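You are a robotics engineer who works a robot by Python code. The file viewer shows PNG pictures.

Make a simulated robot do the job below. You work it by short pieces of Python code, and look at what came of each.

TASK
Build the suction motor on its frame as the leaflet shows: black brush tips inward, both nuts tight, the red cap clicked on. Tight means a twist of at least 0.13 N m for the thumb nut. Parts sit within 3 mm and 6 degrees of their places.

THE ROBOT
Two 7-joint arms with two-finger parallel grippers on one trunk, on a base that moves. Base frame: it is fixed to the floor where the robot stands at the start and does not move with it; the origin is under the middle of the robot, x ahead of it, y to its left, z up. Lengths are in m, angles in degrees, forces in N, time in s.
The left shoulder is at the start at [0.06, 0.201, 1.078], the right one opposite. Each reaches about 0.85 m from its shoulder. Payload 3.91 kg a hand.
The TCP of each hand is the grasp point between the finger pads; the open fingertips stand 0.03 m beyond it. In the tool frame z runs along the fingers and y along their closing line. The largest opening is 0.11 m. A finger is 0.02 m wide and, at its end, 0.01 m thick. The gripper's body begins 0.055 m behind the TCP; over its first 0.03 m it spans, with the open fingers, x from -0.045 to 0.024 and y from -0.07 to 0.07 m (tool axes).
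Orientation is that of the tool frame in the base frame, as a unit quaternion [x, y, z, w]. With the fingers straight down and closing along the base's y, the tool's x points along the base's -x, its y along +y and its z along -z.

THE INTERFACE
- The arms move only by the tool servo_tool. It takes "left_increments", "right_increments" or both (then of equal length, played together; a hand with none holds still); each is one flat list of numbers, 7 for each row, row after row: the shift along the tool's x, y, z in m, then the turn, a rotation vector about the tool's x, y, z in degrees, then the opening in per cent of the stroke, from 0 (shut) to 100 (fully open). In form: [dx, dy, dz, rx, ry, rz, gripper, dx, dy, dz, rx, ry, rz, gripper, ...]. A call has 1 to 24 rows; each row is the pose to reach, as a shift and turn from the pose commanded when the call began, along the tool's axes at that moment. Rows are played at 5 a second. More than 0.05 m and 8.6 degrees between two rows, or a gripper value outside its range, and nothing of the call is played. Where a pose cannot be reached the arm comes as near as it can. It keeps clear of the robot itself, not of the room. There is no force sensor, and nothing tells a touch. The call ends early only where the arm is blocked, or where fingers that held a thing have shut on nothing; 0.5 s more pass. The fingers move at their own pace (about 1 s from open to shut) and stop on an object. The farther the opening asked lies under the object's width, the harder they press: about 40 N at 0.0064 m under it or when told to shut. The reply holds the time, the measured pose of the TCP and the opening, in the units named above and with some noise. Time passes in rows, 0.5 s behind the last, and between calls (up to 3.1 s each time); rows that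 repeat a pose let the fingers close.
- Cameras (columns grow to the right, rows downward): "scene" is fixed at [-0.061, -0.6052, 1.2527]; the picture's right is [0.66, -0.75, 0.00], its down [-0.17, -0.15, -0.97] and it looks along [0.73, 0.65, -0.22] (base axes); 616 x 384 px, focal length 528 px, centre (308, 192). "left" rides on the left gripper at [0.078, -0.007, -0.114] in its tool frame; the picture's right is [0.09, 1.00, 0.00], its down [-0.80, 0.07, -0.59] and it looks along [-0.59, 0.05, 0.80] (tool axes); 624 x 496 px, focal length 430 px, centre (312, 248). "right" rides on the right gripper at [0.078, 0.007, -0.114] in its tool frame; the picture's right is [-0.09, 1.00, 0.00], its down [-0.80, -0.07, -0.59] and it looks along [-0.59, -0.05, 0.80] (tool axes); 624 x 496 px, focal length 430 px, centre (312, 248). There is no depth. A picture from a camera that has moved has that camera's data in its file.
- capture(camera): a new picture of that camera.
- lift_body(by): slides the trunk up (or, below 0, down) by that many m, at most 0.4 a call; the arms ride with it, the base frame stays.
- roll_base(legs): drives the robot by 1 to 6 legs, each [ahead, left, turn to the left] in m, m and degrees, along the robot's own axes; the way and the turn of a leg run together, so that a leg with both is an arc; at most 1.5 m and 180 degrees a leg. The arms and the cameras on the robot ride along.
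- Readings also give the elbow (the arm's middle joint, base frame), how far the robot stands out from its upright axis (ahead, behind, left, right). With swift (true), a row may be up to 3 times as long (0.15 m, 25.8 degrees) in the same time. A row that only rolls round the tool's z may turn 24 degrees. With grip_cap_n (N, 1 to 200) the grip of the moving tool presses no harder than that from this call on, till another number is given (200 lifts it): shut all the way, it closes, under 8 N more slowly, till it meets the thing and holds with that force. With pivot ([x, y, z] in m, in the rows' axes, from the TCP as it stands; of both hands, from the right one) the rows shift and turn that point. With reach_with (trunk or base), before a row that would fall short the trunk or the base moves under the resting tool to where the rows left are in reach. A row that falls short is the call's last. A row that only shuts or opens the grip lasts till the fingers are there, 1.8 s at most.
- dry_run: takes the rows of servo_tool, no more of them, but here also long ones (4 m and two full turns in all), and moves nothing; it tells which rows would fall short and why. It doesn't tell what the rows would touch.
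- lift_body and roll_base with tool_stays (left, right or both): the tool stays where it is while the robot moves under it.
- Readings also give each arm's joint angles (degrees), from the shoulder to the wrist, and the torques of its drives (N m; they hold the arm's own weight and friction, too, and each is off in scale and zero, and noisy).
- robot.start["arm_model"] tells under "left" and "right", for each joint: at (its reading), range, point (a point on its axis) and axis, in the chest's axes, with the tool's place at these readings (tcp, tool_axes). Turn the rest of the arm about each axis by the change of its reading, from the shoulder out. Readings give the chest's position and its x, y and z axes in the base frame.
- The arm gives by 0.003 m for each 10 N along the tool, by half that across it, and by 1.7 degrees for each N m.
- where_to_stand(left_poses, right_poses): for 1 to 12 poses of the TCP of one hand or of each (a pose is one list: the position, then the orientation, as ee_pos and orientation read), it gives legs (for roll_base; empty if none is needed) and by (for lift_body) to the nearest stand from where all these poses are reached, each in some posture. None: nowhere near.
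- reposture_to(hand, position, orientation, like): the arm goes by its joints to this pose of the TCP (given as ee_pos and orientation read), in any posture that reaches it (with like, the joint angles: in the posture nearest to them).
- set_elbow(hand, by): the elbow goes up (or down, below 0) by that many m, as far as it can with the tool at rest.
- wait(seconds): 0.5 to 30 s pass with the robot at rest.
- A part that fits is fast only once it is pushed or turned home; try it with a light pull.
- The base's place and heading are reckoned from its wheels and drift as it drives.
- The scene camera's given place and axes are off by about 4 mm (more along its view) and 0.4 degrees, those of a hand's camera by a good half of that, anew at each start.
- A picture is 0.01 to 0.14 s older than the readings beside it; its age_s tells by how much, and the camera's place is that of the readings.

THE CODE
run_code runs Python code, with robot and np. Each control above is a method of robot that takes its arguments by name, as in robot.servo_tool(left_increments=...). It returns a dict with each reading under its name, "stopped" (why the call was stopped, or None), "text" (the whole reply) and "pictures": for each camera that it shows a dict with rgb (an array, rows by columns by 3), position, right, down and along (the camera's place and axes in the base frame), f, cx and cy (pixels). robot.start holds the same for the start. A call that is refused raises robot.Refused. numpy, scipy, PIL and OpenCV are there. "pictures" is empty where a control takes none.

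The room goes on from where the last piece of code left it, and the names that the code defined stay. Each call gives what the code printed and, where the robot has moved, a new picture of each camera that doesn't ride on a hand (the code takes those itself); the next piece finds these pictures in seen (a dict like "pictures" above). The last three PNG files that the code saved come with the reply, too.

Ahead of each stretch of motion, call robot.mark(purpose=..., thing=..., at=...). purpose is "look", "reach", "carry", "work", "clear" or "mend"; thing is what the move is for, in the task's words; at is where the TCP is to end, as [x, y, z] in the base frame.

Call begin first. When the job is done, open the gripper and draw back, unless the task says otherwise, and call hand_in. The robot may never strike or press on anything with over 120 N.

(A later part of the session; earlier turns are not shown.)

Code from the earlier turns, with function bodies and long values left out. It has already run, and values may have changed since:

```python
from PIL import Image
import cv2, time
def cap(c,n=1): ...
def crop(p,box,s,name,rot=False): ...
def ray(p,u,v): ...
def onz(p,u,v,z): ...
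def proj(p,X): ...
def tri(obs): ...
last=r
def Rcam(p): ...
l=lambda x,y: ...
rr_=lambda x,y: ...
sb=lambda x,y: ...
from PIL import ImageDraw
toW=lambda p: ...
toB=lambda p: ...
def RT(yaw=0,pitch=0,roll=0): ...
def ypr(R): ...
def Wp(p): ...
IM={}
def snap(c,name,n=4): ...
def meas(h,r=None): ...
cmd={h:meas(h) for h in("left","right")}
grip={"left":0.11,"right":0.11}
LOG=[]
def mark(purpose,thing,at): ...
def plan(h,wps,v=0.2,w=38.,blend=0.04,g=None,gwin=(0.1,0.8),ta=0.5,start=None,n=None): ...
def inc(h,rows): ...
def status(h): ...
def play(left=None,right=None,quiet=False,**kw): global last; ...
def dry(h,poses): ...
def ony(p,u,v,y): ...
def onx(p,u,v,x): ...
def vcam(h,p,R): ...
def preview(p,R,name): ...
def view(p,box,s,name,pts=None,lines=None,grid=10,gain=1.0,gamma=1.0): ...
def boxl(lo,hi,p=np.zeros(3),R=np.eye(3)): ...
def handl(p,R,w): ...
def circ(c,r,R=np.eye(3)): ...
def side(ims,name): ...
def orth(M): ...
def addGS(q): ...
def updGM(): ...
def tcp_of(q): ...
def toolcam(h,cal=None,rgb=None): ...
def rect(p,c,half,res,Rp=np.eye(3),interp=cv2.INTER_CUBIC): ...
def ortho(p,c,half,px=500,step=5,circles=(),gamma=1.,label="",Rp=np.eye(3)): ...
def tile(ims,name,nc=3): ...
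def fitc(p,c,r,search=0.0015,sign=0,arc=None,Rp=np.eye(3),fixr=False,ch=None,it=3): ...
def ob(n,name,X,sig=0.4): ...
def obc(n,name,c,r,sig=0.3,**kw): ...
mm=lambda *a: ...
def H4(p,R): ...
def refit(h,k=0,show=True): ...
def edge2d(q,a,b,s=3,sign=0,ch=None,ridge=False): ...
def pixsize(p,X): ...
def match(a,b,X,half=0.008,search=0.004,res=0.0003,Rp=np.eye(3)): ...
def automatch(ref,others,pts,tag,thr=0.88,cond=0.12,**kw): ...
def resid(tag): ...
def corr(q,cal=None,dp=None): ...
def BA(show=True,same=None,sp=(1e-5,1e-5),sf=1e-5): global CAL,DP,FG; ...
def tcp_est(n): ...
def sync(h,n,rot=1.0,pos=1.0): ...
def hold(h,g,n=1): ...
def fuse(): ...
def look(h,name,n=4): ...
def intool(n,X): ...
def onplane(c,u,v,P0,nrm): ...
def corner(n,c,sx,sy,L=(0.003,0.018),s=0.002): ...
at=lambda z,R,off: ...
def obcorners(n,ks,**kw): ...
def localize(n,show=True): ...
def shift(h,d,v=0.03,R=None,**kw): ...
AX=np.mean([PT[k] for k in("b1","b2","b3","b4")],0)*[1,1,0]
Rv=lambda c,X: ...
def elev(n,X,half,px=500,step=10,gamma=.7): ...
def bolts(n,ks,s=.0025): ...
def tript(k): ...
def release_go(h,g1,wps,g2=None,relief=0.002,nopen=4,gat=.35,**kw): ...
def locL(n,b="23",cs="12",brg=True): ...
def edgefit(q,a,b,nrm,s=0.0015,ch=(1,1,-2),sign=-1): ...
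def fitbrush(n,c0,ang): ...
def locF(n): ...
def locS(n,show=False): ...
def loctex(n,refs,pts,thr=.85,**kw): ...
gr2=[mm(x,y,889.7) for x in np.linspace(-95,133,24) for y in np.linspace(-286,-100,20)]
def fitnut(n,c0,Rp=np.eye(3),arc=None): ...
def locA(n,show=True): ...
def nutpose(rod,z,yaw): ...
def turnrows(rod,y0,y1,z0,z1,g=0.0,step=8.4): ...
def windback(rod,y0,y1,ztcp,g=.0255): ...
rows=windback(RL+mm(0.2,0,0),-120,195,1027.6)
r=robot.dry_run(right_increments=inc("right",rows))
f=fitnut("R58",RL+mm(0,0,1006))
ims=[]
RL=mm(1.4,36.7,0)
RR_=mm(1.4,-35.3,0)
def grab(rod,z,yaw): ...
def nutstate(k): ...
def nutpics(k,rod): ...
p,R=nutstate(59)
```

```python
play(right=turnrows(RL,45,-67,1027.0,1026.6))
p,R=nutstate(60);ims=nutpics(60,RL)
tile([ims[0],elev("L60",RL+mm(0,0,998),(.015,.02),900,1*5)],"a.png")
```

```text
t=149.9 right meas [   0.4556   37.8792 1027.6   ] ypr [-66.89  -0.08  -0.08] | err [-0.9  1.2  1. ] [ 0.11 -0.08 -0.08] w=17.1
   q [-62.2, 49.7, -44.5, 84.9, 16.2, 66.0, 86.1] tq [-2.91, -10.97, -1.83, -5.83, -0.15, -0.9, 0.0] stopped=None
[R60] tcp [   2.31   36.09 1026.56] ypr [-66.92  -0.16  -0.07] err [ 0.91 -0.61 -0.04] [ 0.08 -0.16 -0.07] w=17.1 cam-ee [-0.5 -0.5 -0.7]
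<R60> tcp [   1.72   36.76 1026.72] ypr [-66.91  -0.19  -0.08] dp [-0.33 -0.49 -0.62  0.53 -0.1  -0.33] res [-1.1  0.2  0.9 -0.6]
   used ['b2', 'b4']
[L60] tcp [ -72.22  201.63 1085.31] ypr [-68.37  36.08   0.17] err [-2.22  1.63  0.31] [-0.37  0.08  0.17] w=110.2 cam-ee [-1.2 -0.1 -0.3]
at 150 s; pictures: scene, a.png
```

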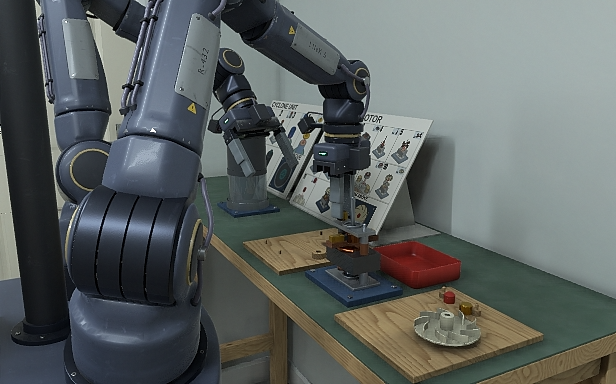

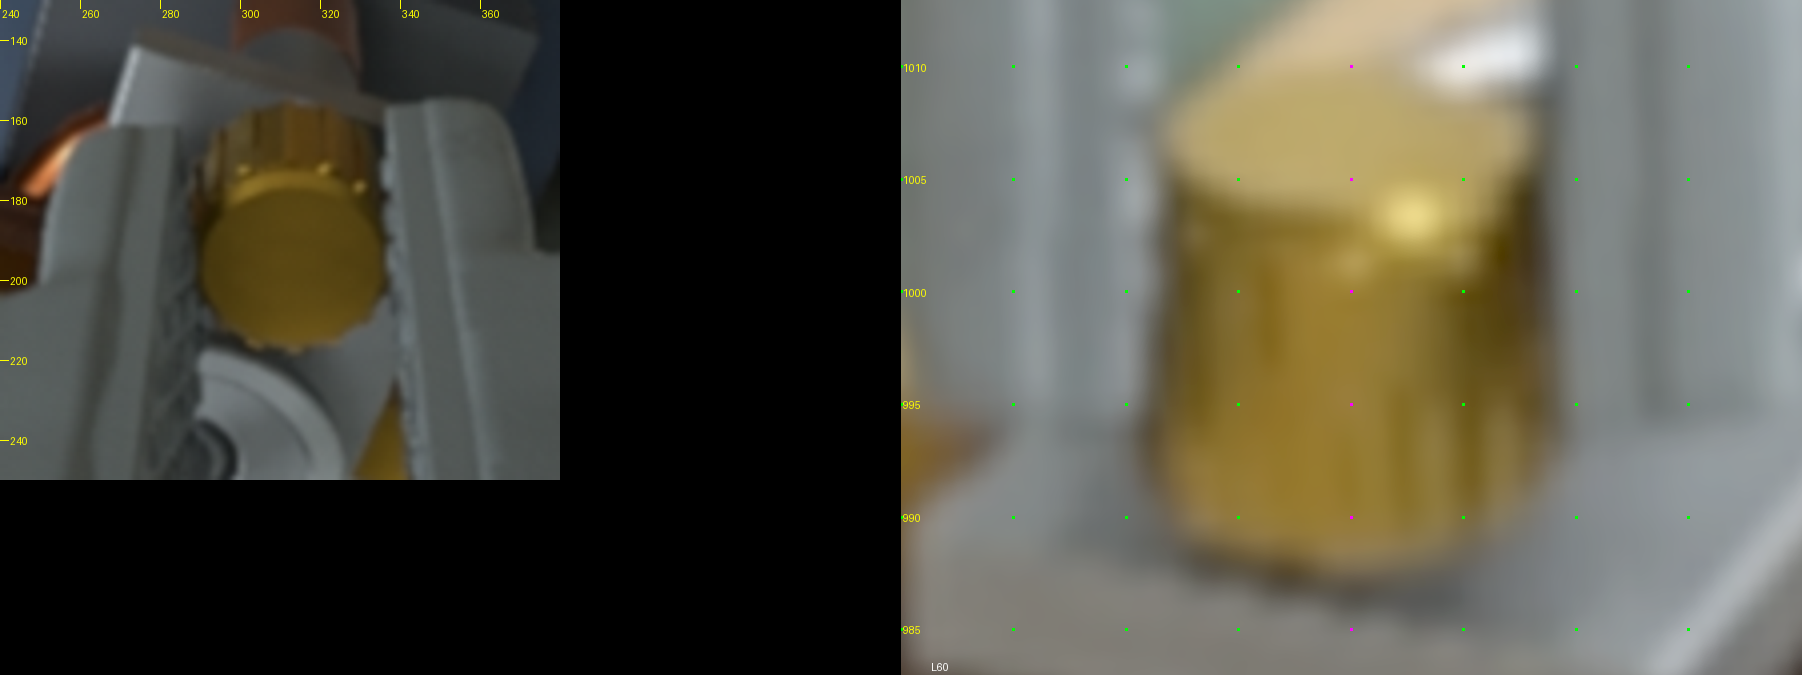

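```python
def rollrows(p,y0,y1,g,step):
    n=int(np.ceil(abs(y1-y0)/step))+1;w=np.r_[.5,np.ones(n-2),.5];ys=y0+(y1-y0)*np.cumsum(w)/w.sum()
    return [(np.array(p),RT(y),g) for y in ys]
play(right=rollrows(cmd["right"][0],-67,-140,0.0,14))
p,R=nutstate(61)
if abs(last["right_joint torques"][6])<.12:
    play(right=windback(RL,-140,200,1027.6))
    look("right","R62");p,R=locA("R62")
    if not last["stopped"] and np.linalg.norm(p[:2]-RL[:2])<.002:
        play(right=grab(RL,1027.6,200)+rollrows(RL+mm(0,0,1026.2),200,45,0.0,14))
        p,R=nutstate(63);tile(nutpics(63,RL),"a.png")
```

```text
t=151.6 right meas [   0.0897   38.2743 1027.8   ] ypr [-140.11    0.13    0.09] | err [-1.3  1.6  1.2] [-0.11  0.13  0.09] w=17.1
   q [-69.9, 58.3, -61.5, 84.6, 31.8, 70.8, 148.4] tq [-3.49, -10.25, -2.51, -4.88, 0.46, -0.69, 0.0] stopped=None
[R61] tcp [   2.9    36.92 1027.16] ypr [-140.14    0.07    0.03] err [1.5  0.22 0.56] [-0.14  0.07  0.03] w=17.1 cam-ee [1.4 0.3 0.1]
<R61> tcp [   1.86   36.8  1027.54] ypr [-140.14    0.1     0.  ] dp [-0.45  0.88  0.24 -0.63 -0.35 -0.21] res [-0.2  0.7 -0.2 -0. ]
   used ['b2', 'b3']
t=156.2 right meas [   1.1949   37.6274 1028.5   ] ypr [-159.92   -0.11   -0.23] | err [-0.2  0.9  0.9] [ 0.08 -0.11 -0.23] w=25.2
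   q [-23.6, 42.5, 17.5, 85.1, -29.3, 69.4, -147.6] tq [-4.58, -12.06, 2.74, -5.18, 0.06, -0.13, -0.03] stopped=None
[R62] tcp [   2.88   35.71 1028.05] ypr [-159.94   -0.14   -0.16] err [ 1.48 -0.99  0.45] [ 0.06 -0.14 -0.16] w=25.2 cam-ee [-0.9 -0.7  0.5]
<R62> tcp [   1.49   36.51 1028.27] ypr [-159.94   -0.1    -0.21] dp [-1.05  0.95  0.49 -0.71 -0.59 -0.49] res [ 0.1  0.3 -0.5 -0.1 -0.3  0.6]
   used ['b2', 'b3', 'sock']
t=160.6 right meas [  -0.0471   37.7934 1027.5   ] ypr [44.9  -0.11  0.02] | err [-1.4  1.1  1.3] [-0.1  -0.11  0.02] w=17.1
   q [-45.8, 42.7, -16.8, 85.0, -6.2, 64.6, -9.2] tq [-4.36, -10.54, 0.84, -7.4, -0.15, -1.28, 0.0] stopped=None
[R63] tcp [   1.68   36.4  1026.92] ypr [44.89 -0.12  0.03] err [ 0.28 -0.3   0.72] [-0.11 -0.12  0.03] w=17.1 cam-ee [-0.7  0.3  0.2]
<R63> tcp [   1.48   36.73 1027.08] ypr [44.9  -0.11  0.05] dp [ 0.34  0.13 -0.1  -0.12  0.33  0.04] res [-0.1 -0.1  0.7  0.3]
   used ['b2', 'sock']
[L63] tcp [ -72.4   200.98 1085.53] ypr [-68.45  36.06   0.21] err [-2.4   0.98  0.53] [-0.45  0.06  0.21] w=110.2 cam-ee [-1.1 -0.2 -0.3]
at 161 s; pictures: scene, a.png
```

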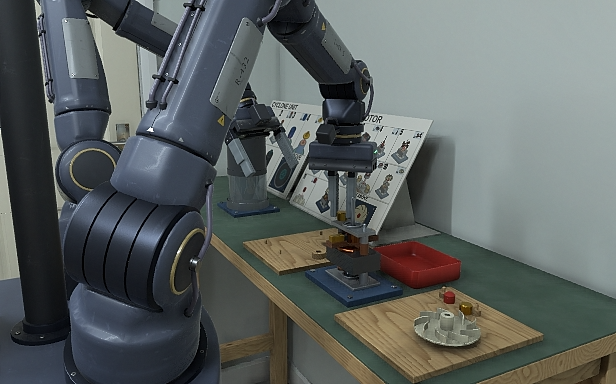

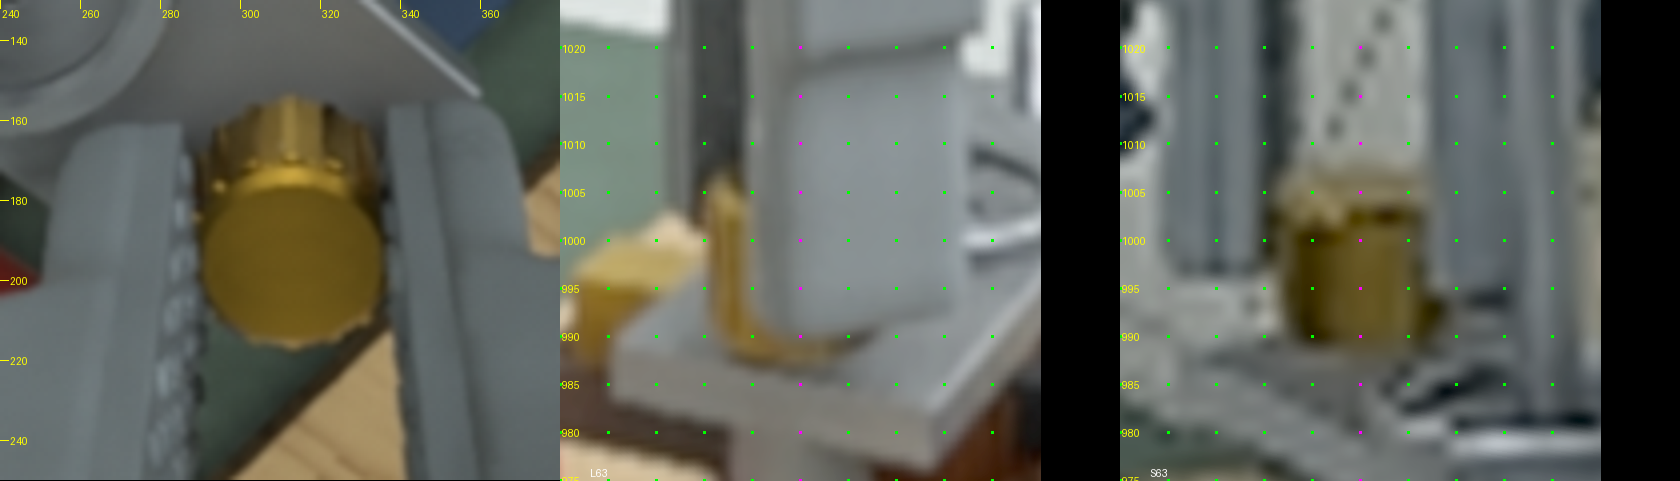

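```python
play(right=rollrows(RL+mm(0,0,1025.8),45,-67,0.0,14))
p,R=nutstate(64);ims=nutpics(64,RL)
tile([ims[0],elev("L64",RL+mm(0,0,998),(.015,.02),800,5)],"a.png")
if abs(last["right_joint torques"][6])<.12:
    play(right=rollrows(RL+mm(0,0,1025.8),-67,-140,0.0,14))
    p,R=nutstate(65);tile(nutpics(65,RL),"b.png")
```

```text
t=162.8 right meas [  -0.313    37.3699 1027.8   ] ypr [-66.73  -0.    -0.16] | err [-1.7  0.7  2. ] [ 0.27 -0.   -0.16] w=17.0
   q [-61.9, 49.6, -44.0, 84.9, 15.7, 65.8, 86.4] tq [-3.64, -10.63, -2.29, -6.01, -0.06, -0.68, -0.1] stopped=None
[R64] tcp [   1.89   36.63 1027.42] ypr [-66.77  -0.    -0.14] err [ 0.49 -0.07  1.62] [ 0.23 -0.   -0.14] w=17.0 cam-ee [0.2 1.5 0.6]
<R64> tcp [   1.71   36.86 1027.29] ypr [-66.76  -0.02  -0.14] dp [-0.11 -0.27 -0.06  0.24  0.08 -0.37] res [-0.2  0.9  0.2 -1.3]
   used ['b2', 'b4']
[L64] tcp [ -72.23  201.58 1085.3 ] ypr [-68.36  36.08   0.17] err [-2.23  1.58  0.3 ] [-0.36  0.08  0.17] w=110.2 cam-ee [-1.1 -0.2 -0.4]
t=164.6 right meas [   0.4197   37.9725 1027.4   ] ypr [-139.77    0.11   -0.02] | err [-1.   1.3  1.6] [ 0.23  0.11 -0.02] w=17.0
   q [-70.2, 58.6, -62.0, 84.9, 32.4, 70.6, 147.6] tq [-3.25, -10.84, -3.03, -5.08, -0.02, -0.66, -0.08] stopped=None
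[R65] tcp [   2.6    36.73 1026.62] ypr [-139.86    0.06    0.  ] err [1.2  0.03 0.82] [0.14 0.06 0.  ] w=17.0 cam-ee [ 0.1  0.5 -0.2]
<R65> tcp [   1.85   36.77 1026.85] ypr [-139.85    0.08   -0.02] dp [-0.42  0.55  0.17 -0.45 -0.29 -0.33] res [-0.2  0.8 -0.2 -0.3]
   used ['b2', 'b3']
[L65] tcp [ -72.01  201.56 1085.19] ypr [-68.36  36.07   0.16] err [-2.01  1.56  0.19] [-0.36  0.07  0.16] w=110.2 cam-ee [-1.1 -0.2 -0.4]
at 165 s; pictures: scene, a.png, b.png
```

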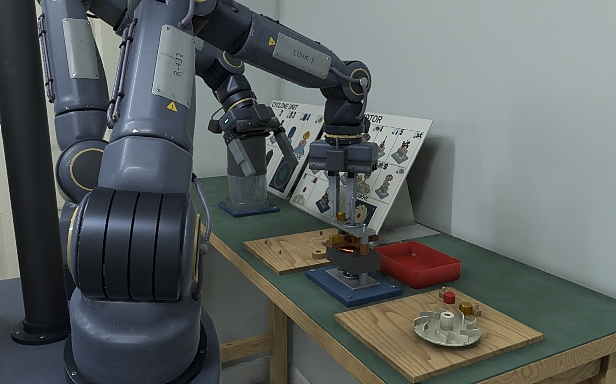

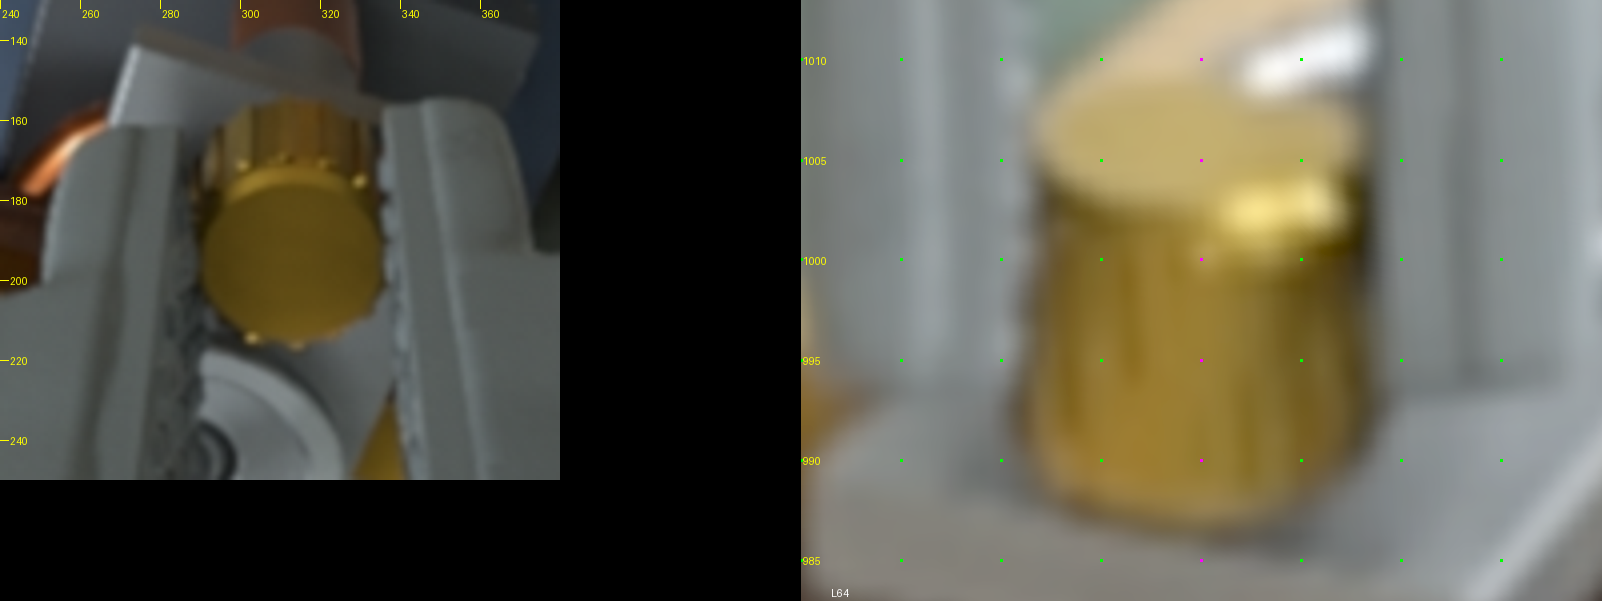

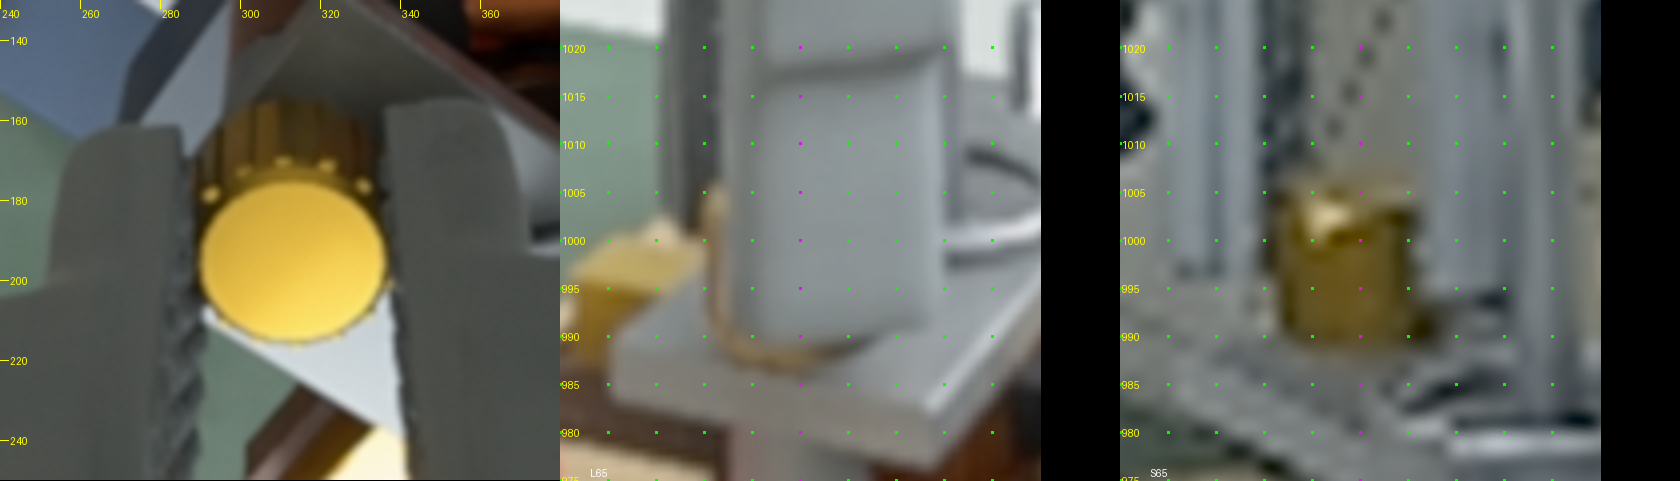

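```python
for r,c in LOG[-16:]:
    print(r["time"],ypr(c["right"][1]).round(0)[0],(c["right"][0]*1000).round(1),r["right_width"],r["right_joint torques"],r["right_joint angles"][-1])
mark("work","first thumb nut",RL+mm(0,0,1026))
play(right=windback(RL,-140,200,1027.0),grip_cap_n=200)
p,R=nutstate(66)
tile(nutpics(66,RL),"a.png",3)
```

```text
120.0 130.0 [ -66.3 -180.1  926. ] 0.0319 [-3.84, -8.04, 1.63, -3.27, -0.1, -0.12, -0.04] -99.4
120.9 130.0 [ -64.8 -181.1  923.8] 0.0319 [-3.51, -8.34, 1.88, -3.9, -0.01, -0.05, -0.04] -99.6
122.2 130.0 [ -64.8 -181.1  923.8] 0.0172 [-3.92, -9.02, 1.99, -3.25, -0.06, -0.05, -0.06] -99.1
125.9 -165.0 [   1.4   36.7 1042. ] 0.0172 [-4.33, -12.42, 2.89, -5.16, 0.0, -0.11, -0.07] -142.9
127.5 -165.0 [   2.3   36.9 1031.6] 0.0172 [-4.23, -13.02, 2.87, -5.35, -0.19, -0.32, -0.13] -142.8
128.5 -165.0 [   2.4   36.6 1025.6] 0.0172 [-4.03, -9.56, 2.29, -5.3, -0.13, -0.95, -0.1] -142.7
132.7 45.0 [   0.7   35.8 1025.4] 0.0172 [-4.66, -8.86, 1.43, -5.68, 0.55, -0.88, -0.04] -9.4
137.1 -120.0 [   2.    37.2 1025.2] 0.0172 [-3.27, -9.74, -1.72, -5.0, 0.51, -1.06, -0.03] 131.2
141.3 -165.0 [   1.6   36.7 1027.6] 0.0252 [-4.49, -12.42, 3.01, -5.45, 0.11, 0.02, -0.08] -142.9
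146.7 45.0 [   1.4   36.7 1027. ] 0.0171 [-4.2, -10.74, 1.42, -6.4, 0.31, -0.75, 0.01] -9.1
149.9 -67.0 [   1.4   36.7 1026.6] 0.0171 [-2.91, -10.97, -1.83, -5.83, -0.15, -0.9, 0.0] 86.1
151.6 -140.0 [   1.4   36.7 1026.6] 0.0171 [-3.49, -10.25, -2.51, -4.88, 0.46, -0.69, 0.0] 148.4
156.2 -160.0 [   1.4   36.7 1027.6] 0.0252 [-4.58, -12.06, 2.74, -5.18, 0.06, -0.13, -0.03] -147.6
160.6 45.0 [   1.4   36.7 1026.2] 0.0171 [-4.36, -10.54, 0.84, -7.4, -0.15, -1.28, 0.0] -9.2
162.8 -67.0 [   1.4   36.7 1025.8] 0.017 [-3.64, -10.63, -2.29, -6.01, -0.06, -0.68, -0.1] 86.4
164.6 -140.0 [   1.4   36.7 1025.8] 0.017 [-3.25, -10.84, -3.03, -5.08, -0.02, -0.66, -0.08] 147.6
t=169.0 right meas [   2.0059   37.1889 1027.7   ] ypr [-159.92   -0.12    0.11] | err [0.6 0.5 0.7] [ 0.08 -0.12  0.11] w=25.6
   q [-23.2, 43.0, 18.3, 84.9, -30.3, 69.8, -147.0] tq [-4.78, -12.15, 2.99, -5.18, 0.13, 0.04, 0.0] stopped=None
[R66] tcp [   3.4    36.12 1026.67] ypr [-159.93   -0.11    0.2 ] err [ 2.   -0.58 -0.33] [ 0.07 -0.11  0.2 ] w=25.6 cam-ee [-1.4  0.8 -0.7]
<R66> tcp [   2.31   36.46 1027.34] ypr [-159.93   -0.08    0.18] dp [-0.56  1.09  0.02 -0.61 -0.37 -0.28] res [-0.1  0.4  0.   0.  -0.6  0.3]
   used ['b2', 'b3', 'sock']
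[L66] tcp [ -72.18  201.29 1085.33] ypr [-68.37  36.07   0.17] err [-2.18  1.29  0.33] [-0.37  0.07  0.17] w=110.2 cam-ee [-1.  -0.2 -0.3]
at 169 s; pictures: scene, a.png
```

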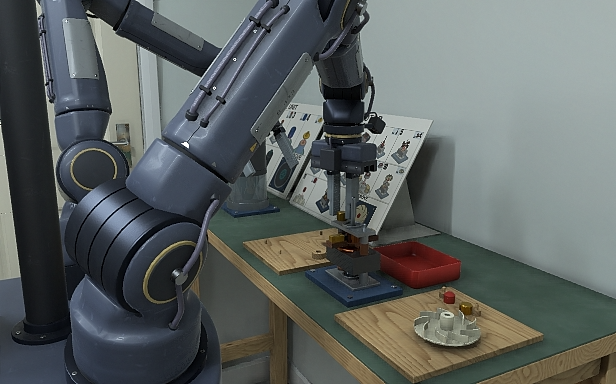

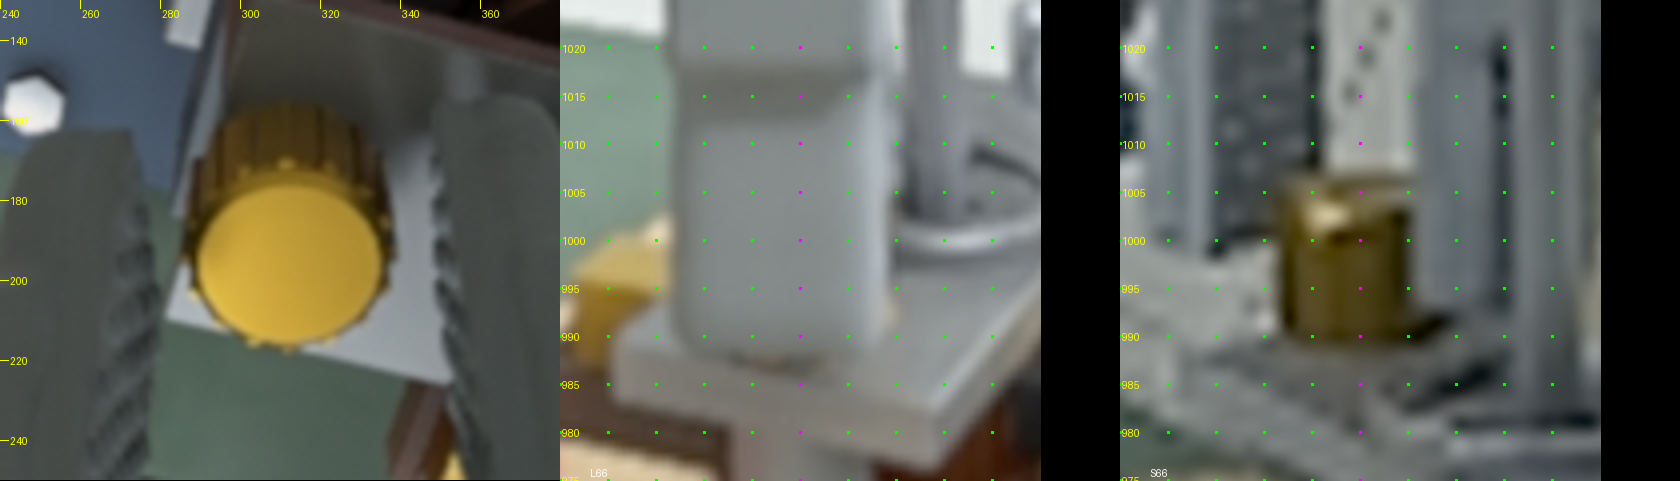

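```python
play(right=grab(RL,1027.0,200)+rollrows(RL+mm(0,0,1026.0),200,90,0.0,14),grip_cap_n=30)
p,R=nutstate(67)
ims=nutpics(67,RL)
tile(ims,"a.png",3)
```

```text
t=172.6 right meas [  -0.7731   36.3364 1027.5   ] ypr [89.81 -0.03  0.16] | err [-2.2 -0.4  1.5] [-0.19 -0.03  0.16] w=16.9
   q [-38.9, 41.7, -6.3, 85.1, -13.5, 65.5, -48.7] tq [-3.77, -11.49, 1.91, -5.7, 0.06, -0.82, -0.13] stopped=None
[R67] tcp [   1.71   35.41 1026.63] ypr [89.69  0.02  0.19] err [ 0.31 -1.29  0.63] [-0.31  0.02  0.19] w=16.9 cam-ee [ 0.8  1.1 -0.3]
<R67> tcp [   1.63   36.04 1026.99] ypr [89.7   0.05  0.19] dp [ 0.12  0.64  0.07 -0.49  0.13 -0.07] res [ 0.1  0.  -0.1  0.5  0.3  0. ]
   used ['b2', 'b4', 'sock']
[L67] tcp [ -72.38  201.21 1085.42] ypr [-68.37  36.07   0.18] err [-2.38  1.21  0.42] [-0.37  0.07  0.18] w=110.2 cam-ee [-1.  -0.2 -0.3]
at 173 s; pictures: scene, a.png
```

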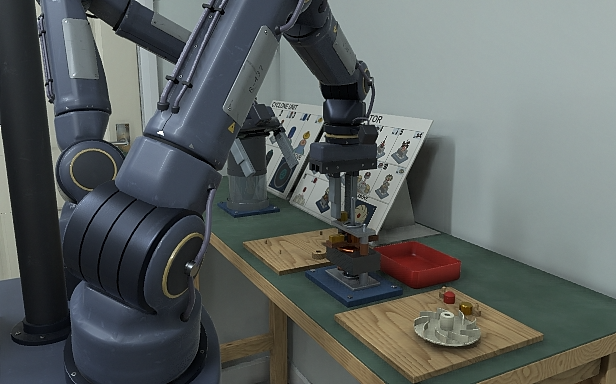

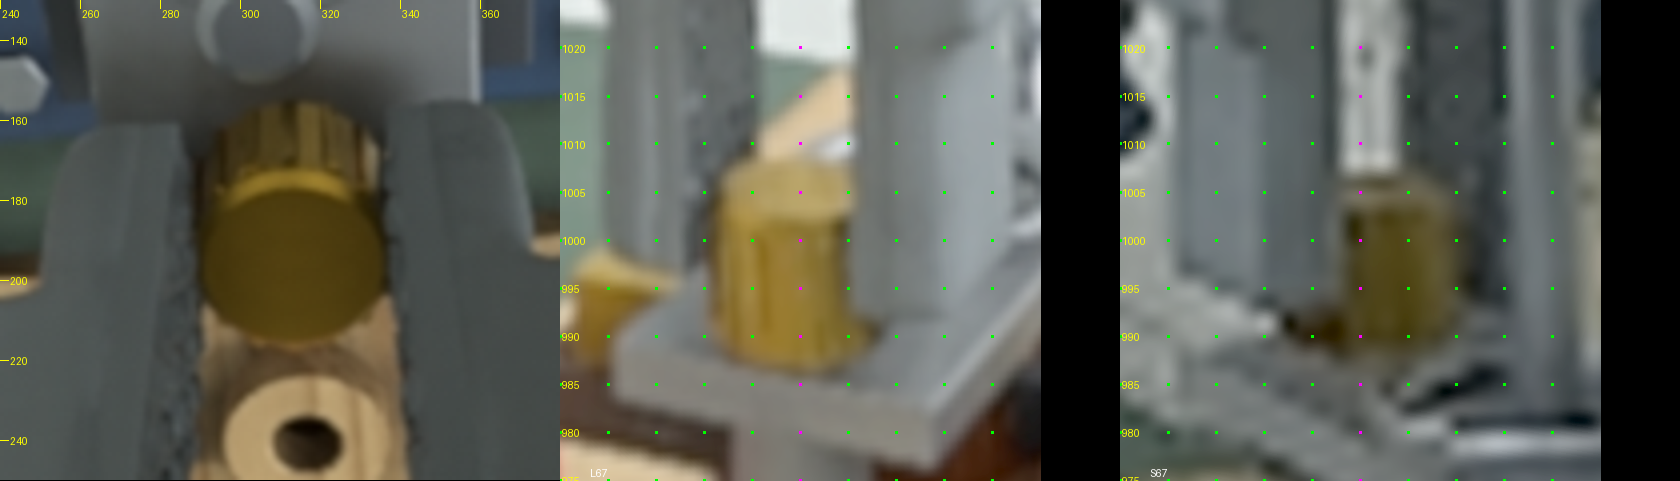

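```python
def tq(h="right",n=8):
    T=[];
    for i in range(n):
        r=robot.capture(camera=h)
        if h+"_joint torques" in r: T.append(r[h+"_joint torques"])
    T=np.array(T);print("tq mean",T.mean(0).round(3),"sd",T.std(0).round(3),"t",r["time"]);return T.mean(0)
t0=tq()
play(right=rollrows(RL+mm(0,0,1025.7),90,0,0.0,14))
t1=tq()
p,R=nutstate(68)
tile(nutpics(68,RL),"a.png",3)
```

```text
code89:6: RuntimeWarning: Mean of empty slice.
  T=np.array(T);print("tq mean",T.mean(0).round(3),"sd",T.std(0).round(3),"t",r["time"]);return T.mean(0)
numpy/_core/_methods.py:144: RuntimeWarning: invalid value encountered in scalar divide
  ret = ret.dtype.type(ret / rcount)
numpy/_core/_methods.py:222: RuntimeWarning: Degrees of freedom <= 0 for slice
  ret = _var(a, axis=axis, dtype=dtype, out=out, ddof=ddof,
numpy/_core/_methods.py:180: RuntimeWarning: invalid value encountered in divide
  arrmean = um.true_divide(arrmean, div, out=arrmean,
numpy/_core/_methods.py:214: RuntimeWarning: invalid value encountered in scalar divide
  ret = ret.dtype.type(ret / rcount)
Traceback (most recent call last):
  File "code89", line 7, in <module>
    t0=tq()
  File "code89", line 6, in tq
    T=np.array(T);print("tq mean",T.mean(0).round(3),"sd",T.std(0).round(3),"t",r["time"]);return T.mean(0)
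                                                                                ~^^^^^^^^
KeyError: 'time'
at 173 s; pictures: none, as the robot has not moved
```

```python
play(right=rollrows(RL+mm(0,0,1025.7),90,-20,0.0,14))
p,R=nutstate(68)
tile(nutpics(68,RL),"a.png",3)
```

```text
t=174.7 right meas [  -1.9284   37.3925 1027.2   ] ypr [-20.22  -0.43  -0.16] | err [-3.3  0.7  1.5] [-0.22 -0.43 -0.16] w=16.9
   q [-56.0, 46.1, -33.4, 84.9, 6.9, 64.8, 46.3] tq [-3.07, -10.86, -1.98, -6.34, -0.46, -0.74, -0.09] stopped=None
[R68] tcp [   0.79   36.82 1026.49] ypr [-20.28  -0.44  -0.07] err [-0.61  0.12  0.79] [-0.28 -0.44 -0.07] w=16.9 cam-ee [ 1.2  1.7 -0. ]
<R68> tcp [   1.33   37.   1026.49] ypr [-20.22  -0.43  -0.07] dp [ 0.32  0.29  0.25 -0.32  0.54 -0.9 ] res [ 0.2  1.3  0.4  0.5 -0.  -0.6 -0.2 -0.7]
   used ['b1', 'b4', 'sock', 'brgL']
[L68] tcp [ -72.35  201.65 1085.39] ypr [-68.36  36.08   0.17] err [-2.35  1.65  0.39] [-0.36  0.08  0.17] w=110.2 cam-ee [-1.  -0.2 -0.3]
at 175 s; pictures: scene, a.png
```

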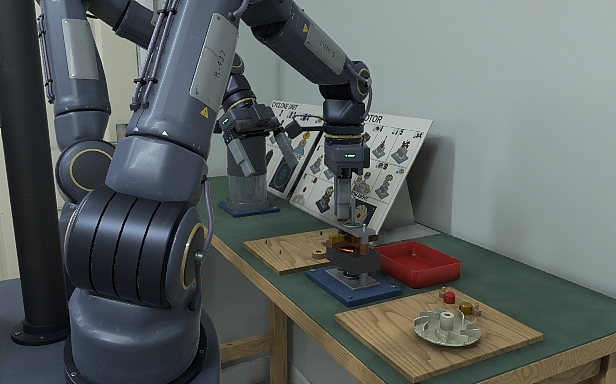

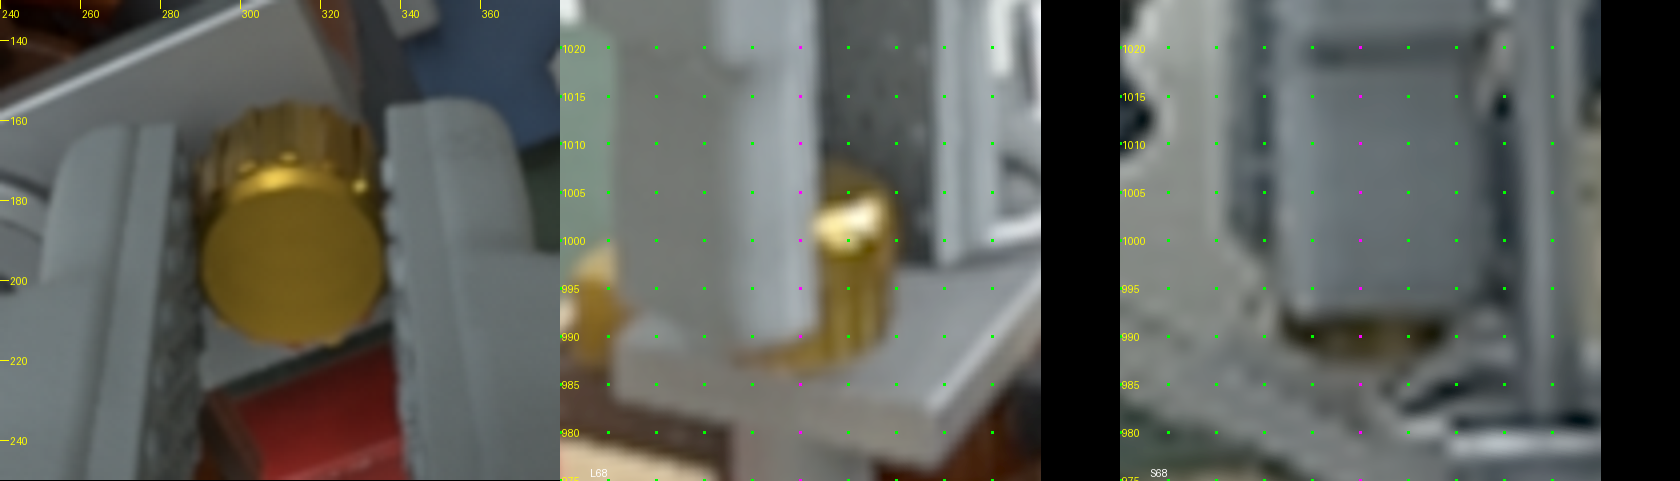

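```python
play(right=rollrows(RL+mm(0,0,1025.4),-20,-140,0.0,14))
p,R=nutstate(69)
tile(nutpics(69,RL),"a.png",3)
```

```text
t=177.1 right meas [   0.9949   39.2645 1026.    ] ypr [-140.11   -0.34    0.06] | err [-0.4  2.6  0.6] [-0.11 -0.34  0.06] w=16.9
   q [-69.9, 58.0, -61.1, 85.2, 31.7, 69.8, 148.3] tq [-2.81, -10.99, -2.95, -5.81, 0.1, -0.49, -0.02] stopped=None
[R69] tcp [   3.09   37.55 1025.61] ypr [-140.16   -0.36   -0.03] err [1.69 0.85 0.21] [-0.16 -0.36 -0.03] w=16.9 cam-ee [-0.  -0.6  0.6]
<R69> tcp [   1.95   36.79 1026.24] ypr [-140.16   -0.32   -0.03] dp [-0.03  1.37  0.29 -0.79 -0.02 -0.06] res [ 0.1  0.7 -0.1  0.1]
   used ['b2', 'b3']
[L69] tcp [ -72.21  201.54 1085.23] ypr [-68.36  36.08   0.17] err [-2.21  1.54  0.23] [-0.36  0.08  0.17] w=110.2 cam-ee [-1.  -0.1 -0.2]
at 177 s; pictures: scene, a.png
```

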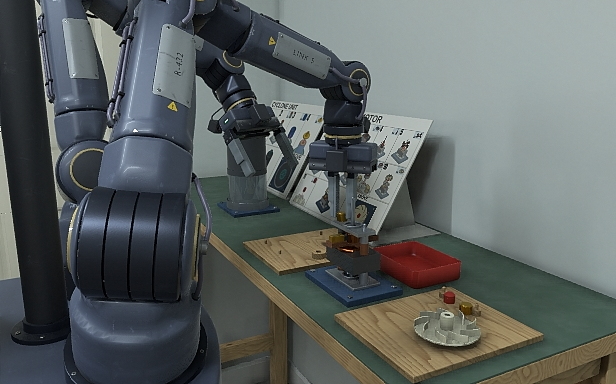

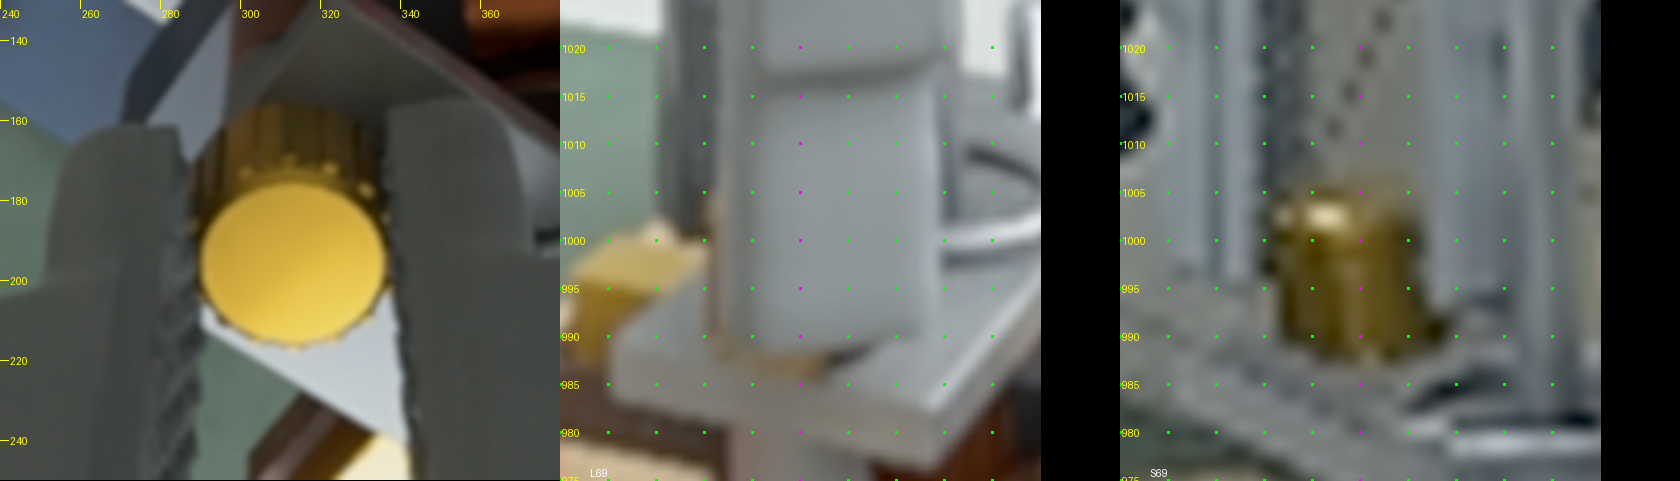

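```python
ims=[]
for n in ["L64","L67","L68","L69"]:
    c=corr(n);uv=proj(c,RL*[1,1,0]+mm(0,0,992));x,y=uv.round().astype(int).ravel()
    ims.append(view(c,(x-22,y-18,x+22,y+18),10,None,grid=0,gamma=.7,lines=[circ(RL*[1,1,0]+mm(0,0,989.6),.009)]))
for n in ["L64","L67","L68","L69"]:
    c=corr(n);uv=proj(c,RL*[1,1,0]+mm(0,0,992));x,y=uv.round().astype(int).ravel()
    ims.append(view(c,(x-22,y-18,x+22,y+18),10,None,grid=0,gamma=.7))
tile(ims,"a.png",4);print(RL)
```

```text
[0.0014 0.0367 0.    ]
at 177 s; pictures: a.png
```

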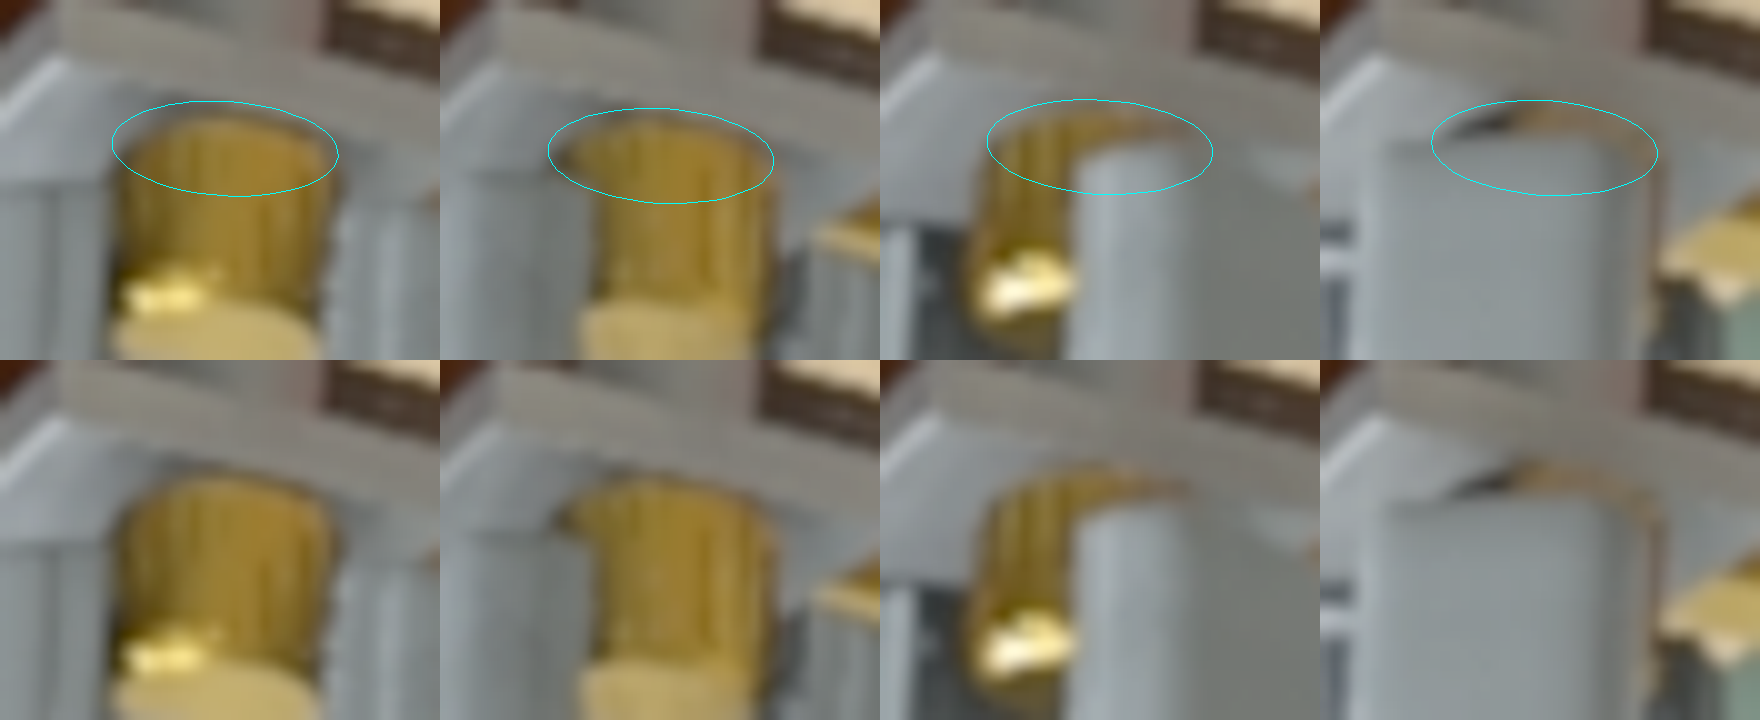

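```python
play(right=windback(RL,-140,200,1026.2),grip_cap_n=200)
p,R=nutstate(70)
a=view(IM["R70"],(240,130,380,250),4,None,grid=20)
assert np.linalg.norm((p-RL)[:2])<.002 and abs(p[2]-1.0262)<.0015
play(right=grab(RL,1026.2,200)+rollrows(RL+mm(0,0,1025.6),200,90,0.0,14),grip_cap_n=30)
p,R=nutstate(71)
tile([a]+nutpics(71,RL)[:2],"a.png",3)
```

```text
t=181.9 right meas [   1.0808   38.7619 1025.9   ] ypr [-159.69    0.11    0.12] | err [-0.3  2.1 -0.3] [0.31 0.11 0.12] w=25.1
   q [-23.0, 43.0, 18.4, 84.9, -30.1, 69.9, -147.2] tq [-4.85, -12.3, 3.38, -5.44, -0.03, -0.04, -0.07] stopped=None
[R70] tcp [   2.89   36.5  1025.7 ] ypr [-159.73    0.13    0.12] err [ 1.49 -0.2  -0.5 ] [0.27 0.13 0.12] w=25.1 cam-ee [-0.6 -1.6  1. ]
<R70> tcp [   1.84   36.64 1026.12] ypr [-159.74    0.17    0.1 ] dp [-0.36  0.94  0.24 -0.63 -0.33 -0.06] res [ 0.1  0.2 -0.2  0.3 -0.4  0.1]
   used ['b2', 'b3', 'sock']
t=185.5 right meas [   0.0812   36.343  1027.1   ] ypr [89.91 -0.15  0.38] | err [-1.3 -0.4  1.5] [-0.09 -0.15  0.38] w=17.0
   q [-38.9, 42.0, -6.3, 84.7, -13.6, 65.8, -48.7] tq [-4.97, -11.96, 1.85, -7.27, 0.2, -1.22, -0.04] stopped=None
[R71] tcp [   2.17   35.15 1026.4 ] ypr [89.85 -0.19  0.41] err [ 0.77 -1.55  0.8 ] [-0.15 -0.19  0.41] w=17.0 cam-ee [-0.   0.5 -0.1]
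<R71> tcp [   1.77   36.12 1026.68] ypr [89.87 -0.15  0.41] dp [ 0.43  0.83  0.32 -0.61  0.45 -0.26] res [-0.4 -0.3  0.2  1.5  1.1 -0.5]
   used ['b2', 'b4', 'sock']
[L71] tcp [ -71.65  201.2  1086.11] ypr [-68.33  36.03   0.19] err [-1.65  1.2   1.11] [-0.33  0.03  0.19] w=110.2 cam-ee [ 0.1 -0.7  0.5]
at 185 s; pictures: scene, a.png
```

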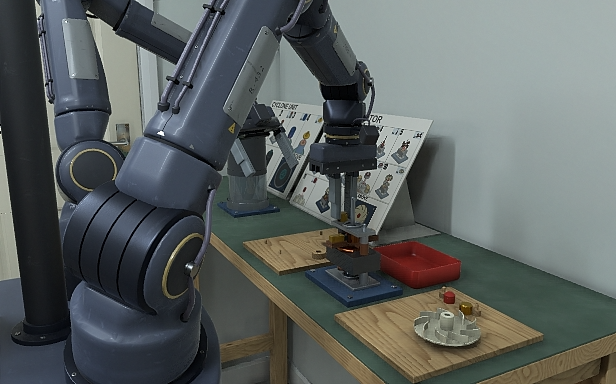

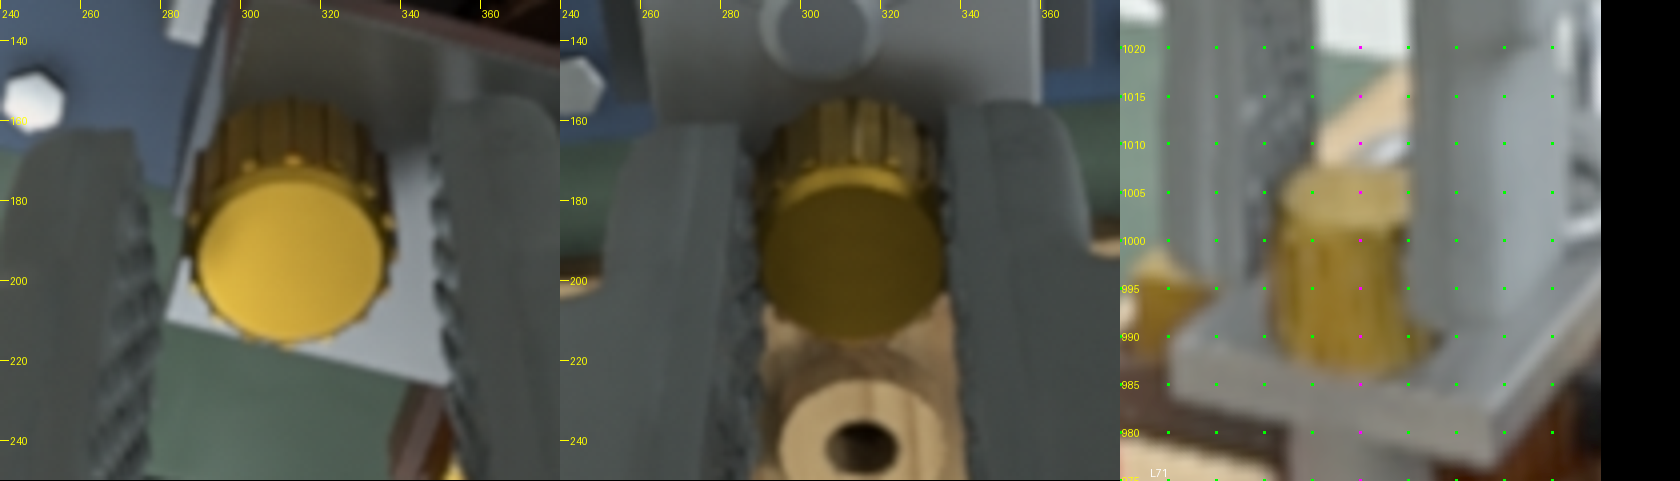

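```python
def nutunwrap(n,ztool=None):
    # work in tool frame
    c=dict(toolcam("right"));c["rgb"]=IM[n]["rgb"]
    for k in ("f","cx","cy"): c[k]=IM[n][k]
    best=None
    X,r,e,ok=fitc(c,mm(0,0,21.5),.0081,sign=-1,ch=[0,1,-.5],search=.0012)
    th=np.radians(np.arange(-90,90.1,.25));zs=np.arange(-.002,.016,.0001)
    P=X+np.stack([.0088*np.cos(th)[None,:]+0*zs[:,None],.0088*np.sin(th)[None,:]+0*zs[:,None],zs[:,None]+0*th[None,:]],-1)
    uv=(proj(c,P)-.5).astype(np.float32)
    a=cv2.remap(c["rgb"],uv[...,0],uv[...,1],cv2.INTER_CUBIC)
    a=(255*np.clip(a/np.percentile(a[40:150,150:570],99),0,1)**.8).astype(np.uint8)
    im=Image.fromarray(a);d=ImageDraw.Draw(im)
    for t in range(-80,90,10): d.line([((t+90)*4,0),((t+90)*4,6)],fill=(0,255,0));d.text(((t+90)*4-6,6),str(t),fill=(0,255,0))
    d.text((5,160),f"{n} yaw {ypr(IM[n]['cmd'][1])[0]:.0f}",fill=(255,255,255))
    print(n,(X*1000).round(2),round(r*1000,2),round(e,2),ok)
    return im
ns=[n for n in IM if n[0]=="R" and n[1:].isdigit() and int(n[1:])>=60]
print(ns)
tile([nutunwrap(n) for n in ns],"a.png",2)
```

```text
['R60', 'R61', 'R62', 'R63', 'R64', 'R65', 'R66', 'R67', 'R68', 'R69', 'R70', 'R71']
R60 [-0.85 -0.18 21.5 ] 8.08 0.11 0.7222222222222222
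R61 [-0.83 -0.13 21.5 ] 8.1 0.07 1.0
R62 [ 0.06 -0.03 21.5 ] 8.06 0.06 0.9777777777777777
R63 [-0.94  0.09 21.5 ] 8.17 0.17 0.8
R64 [-0.5  -0.19 21.5 ] 8.07 0.15 0.7222222222222222
R65 [-0.35 -0.11 21.5 ] 8.08 0.07 1.0
R66 [-0.68 -0.42 21.5 ] 8.05 0.08 0.9888888888888889
R67 [ 0.62 -0.23 21.5 ] 8.16 0.17 0.9111111111111111
R68 [-0.59 -0.13 21.5 ] 8.05 0.05 0.6888888888888889
R69 [-0.58 -0.11 21.5 ] 8.09 0.05 1.0
R70 [-0.34 -0.29 21.5 ] 8.04 0.08 1.0
R71 [ 0.91 -0.14 21.5 ] 8.17 0.15 0.9111111111111111
at 185 s; pictures: a.png
```

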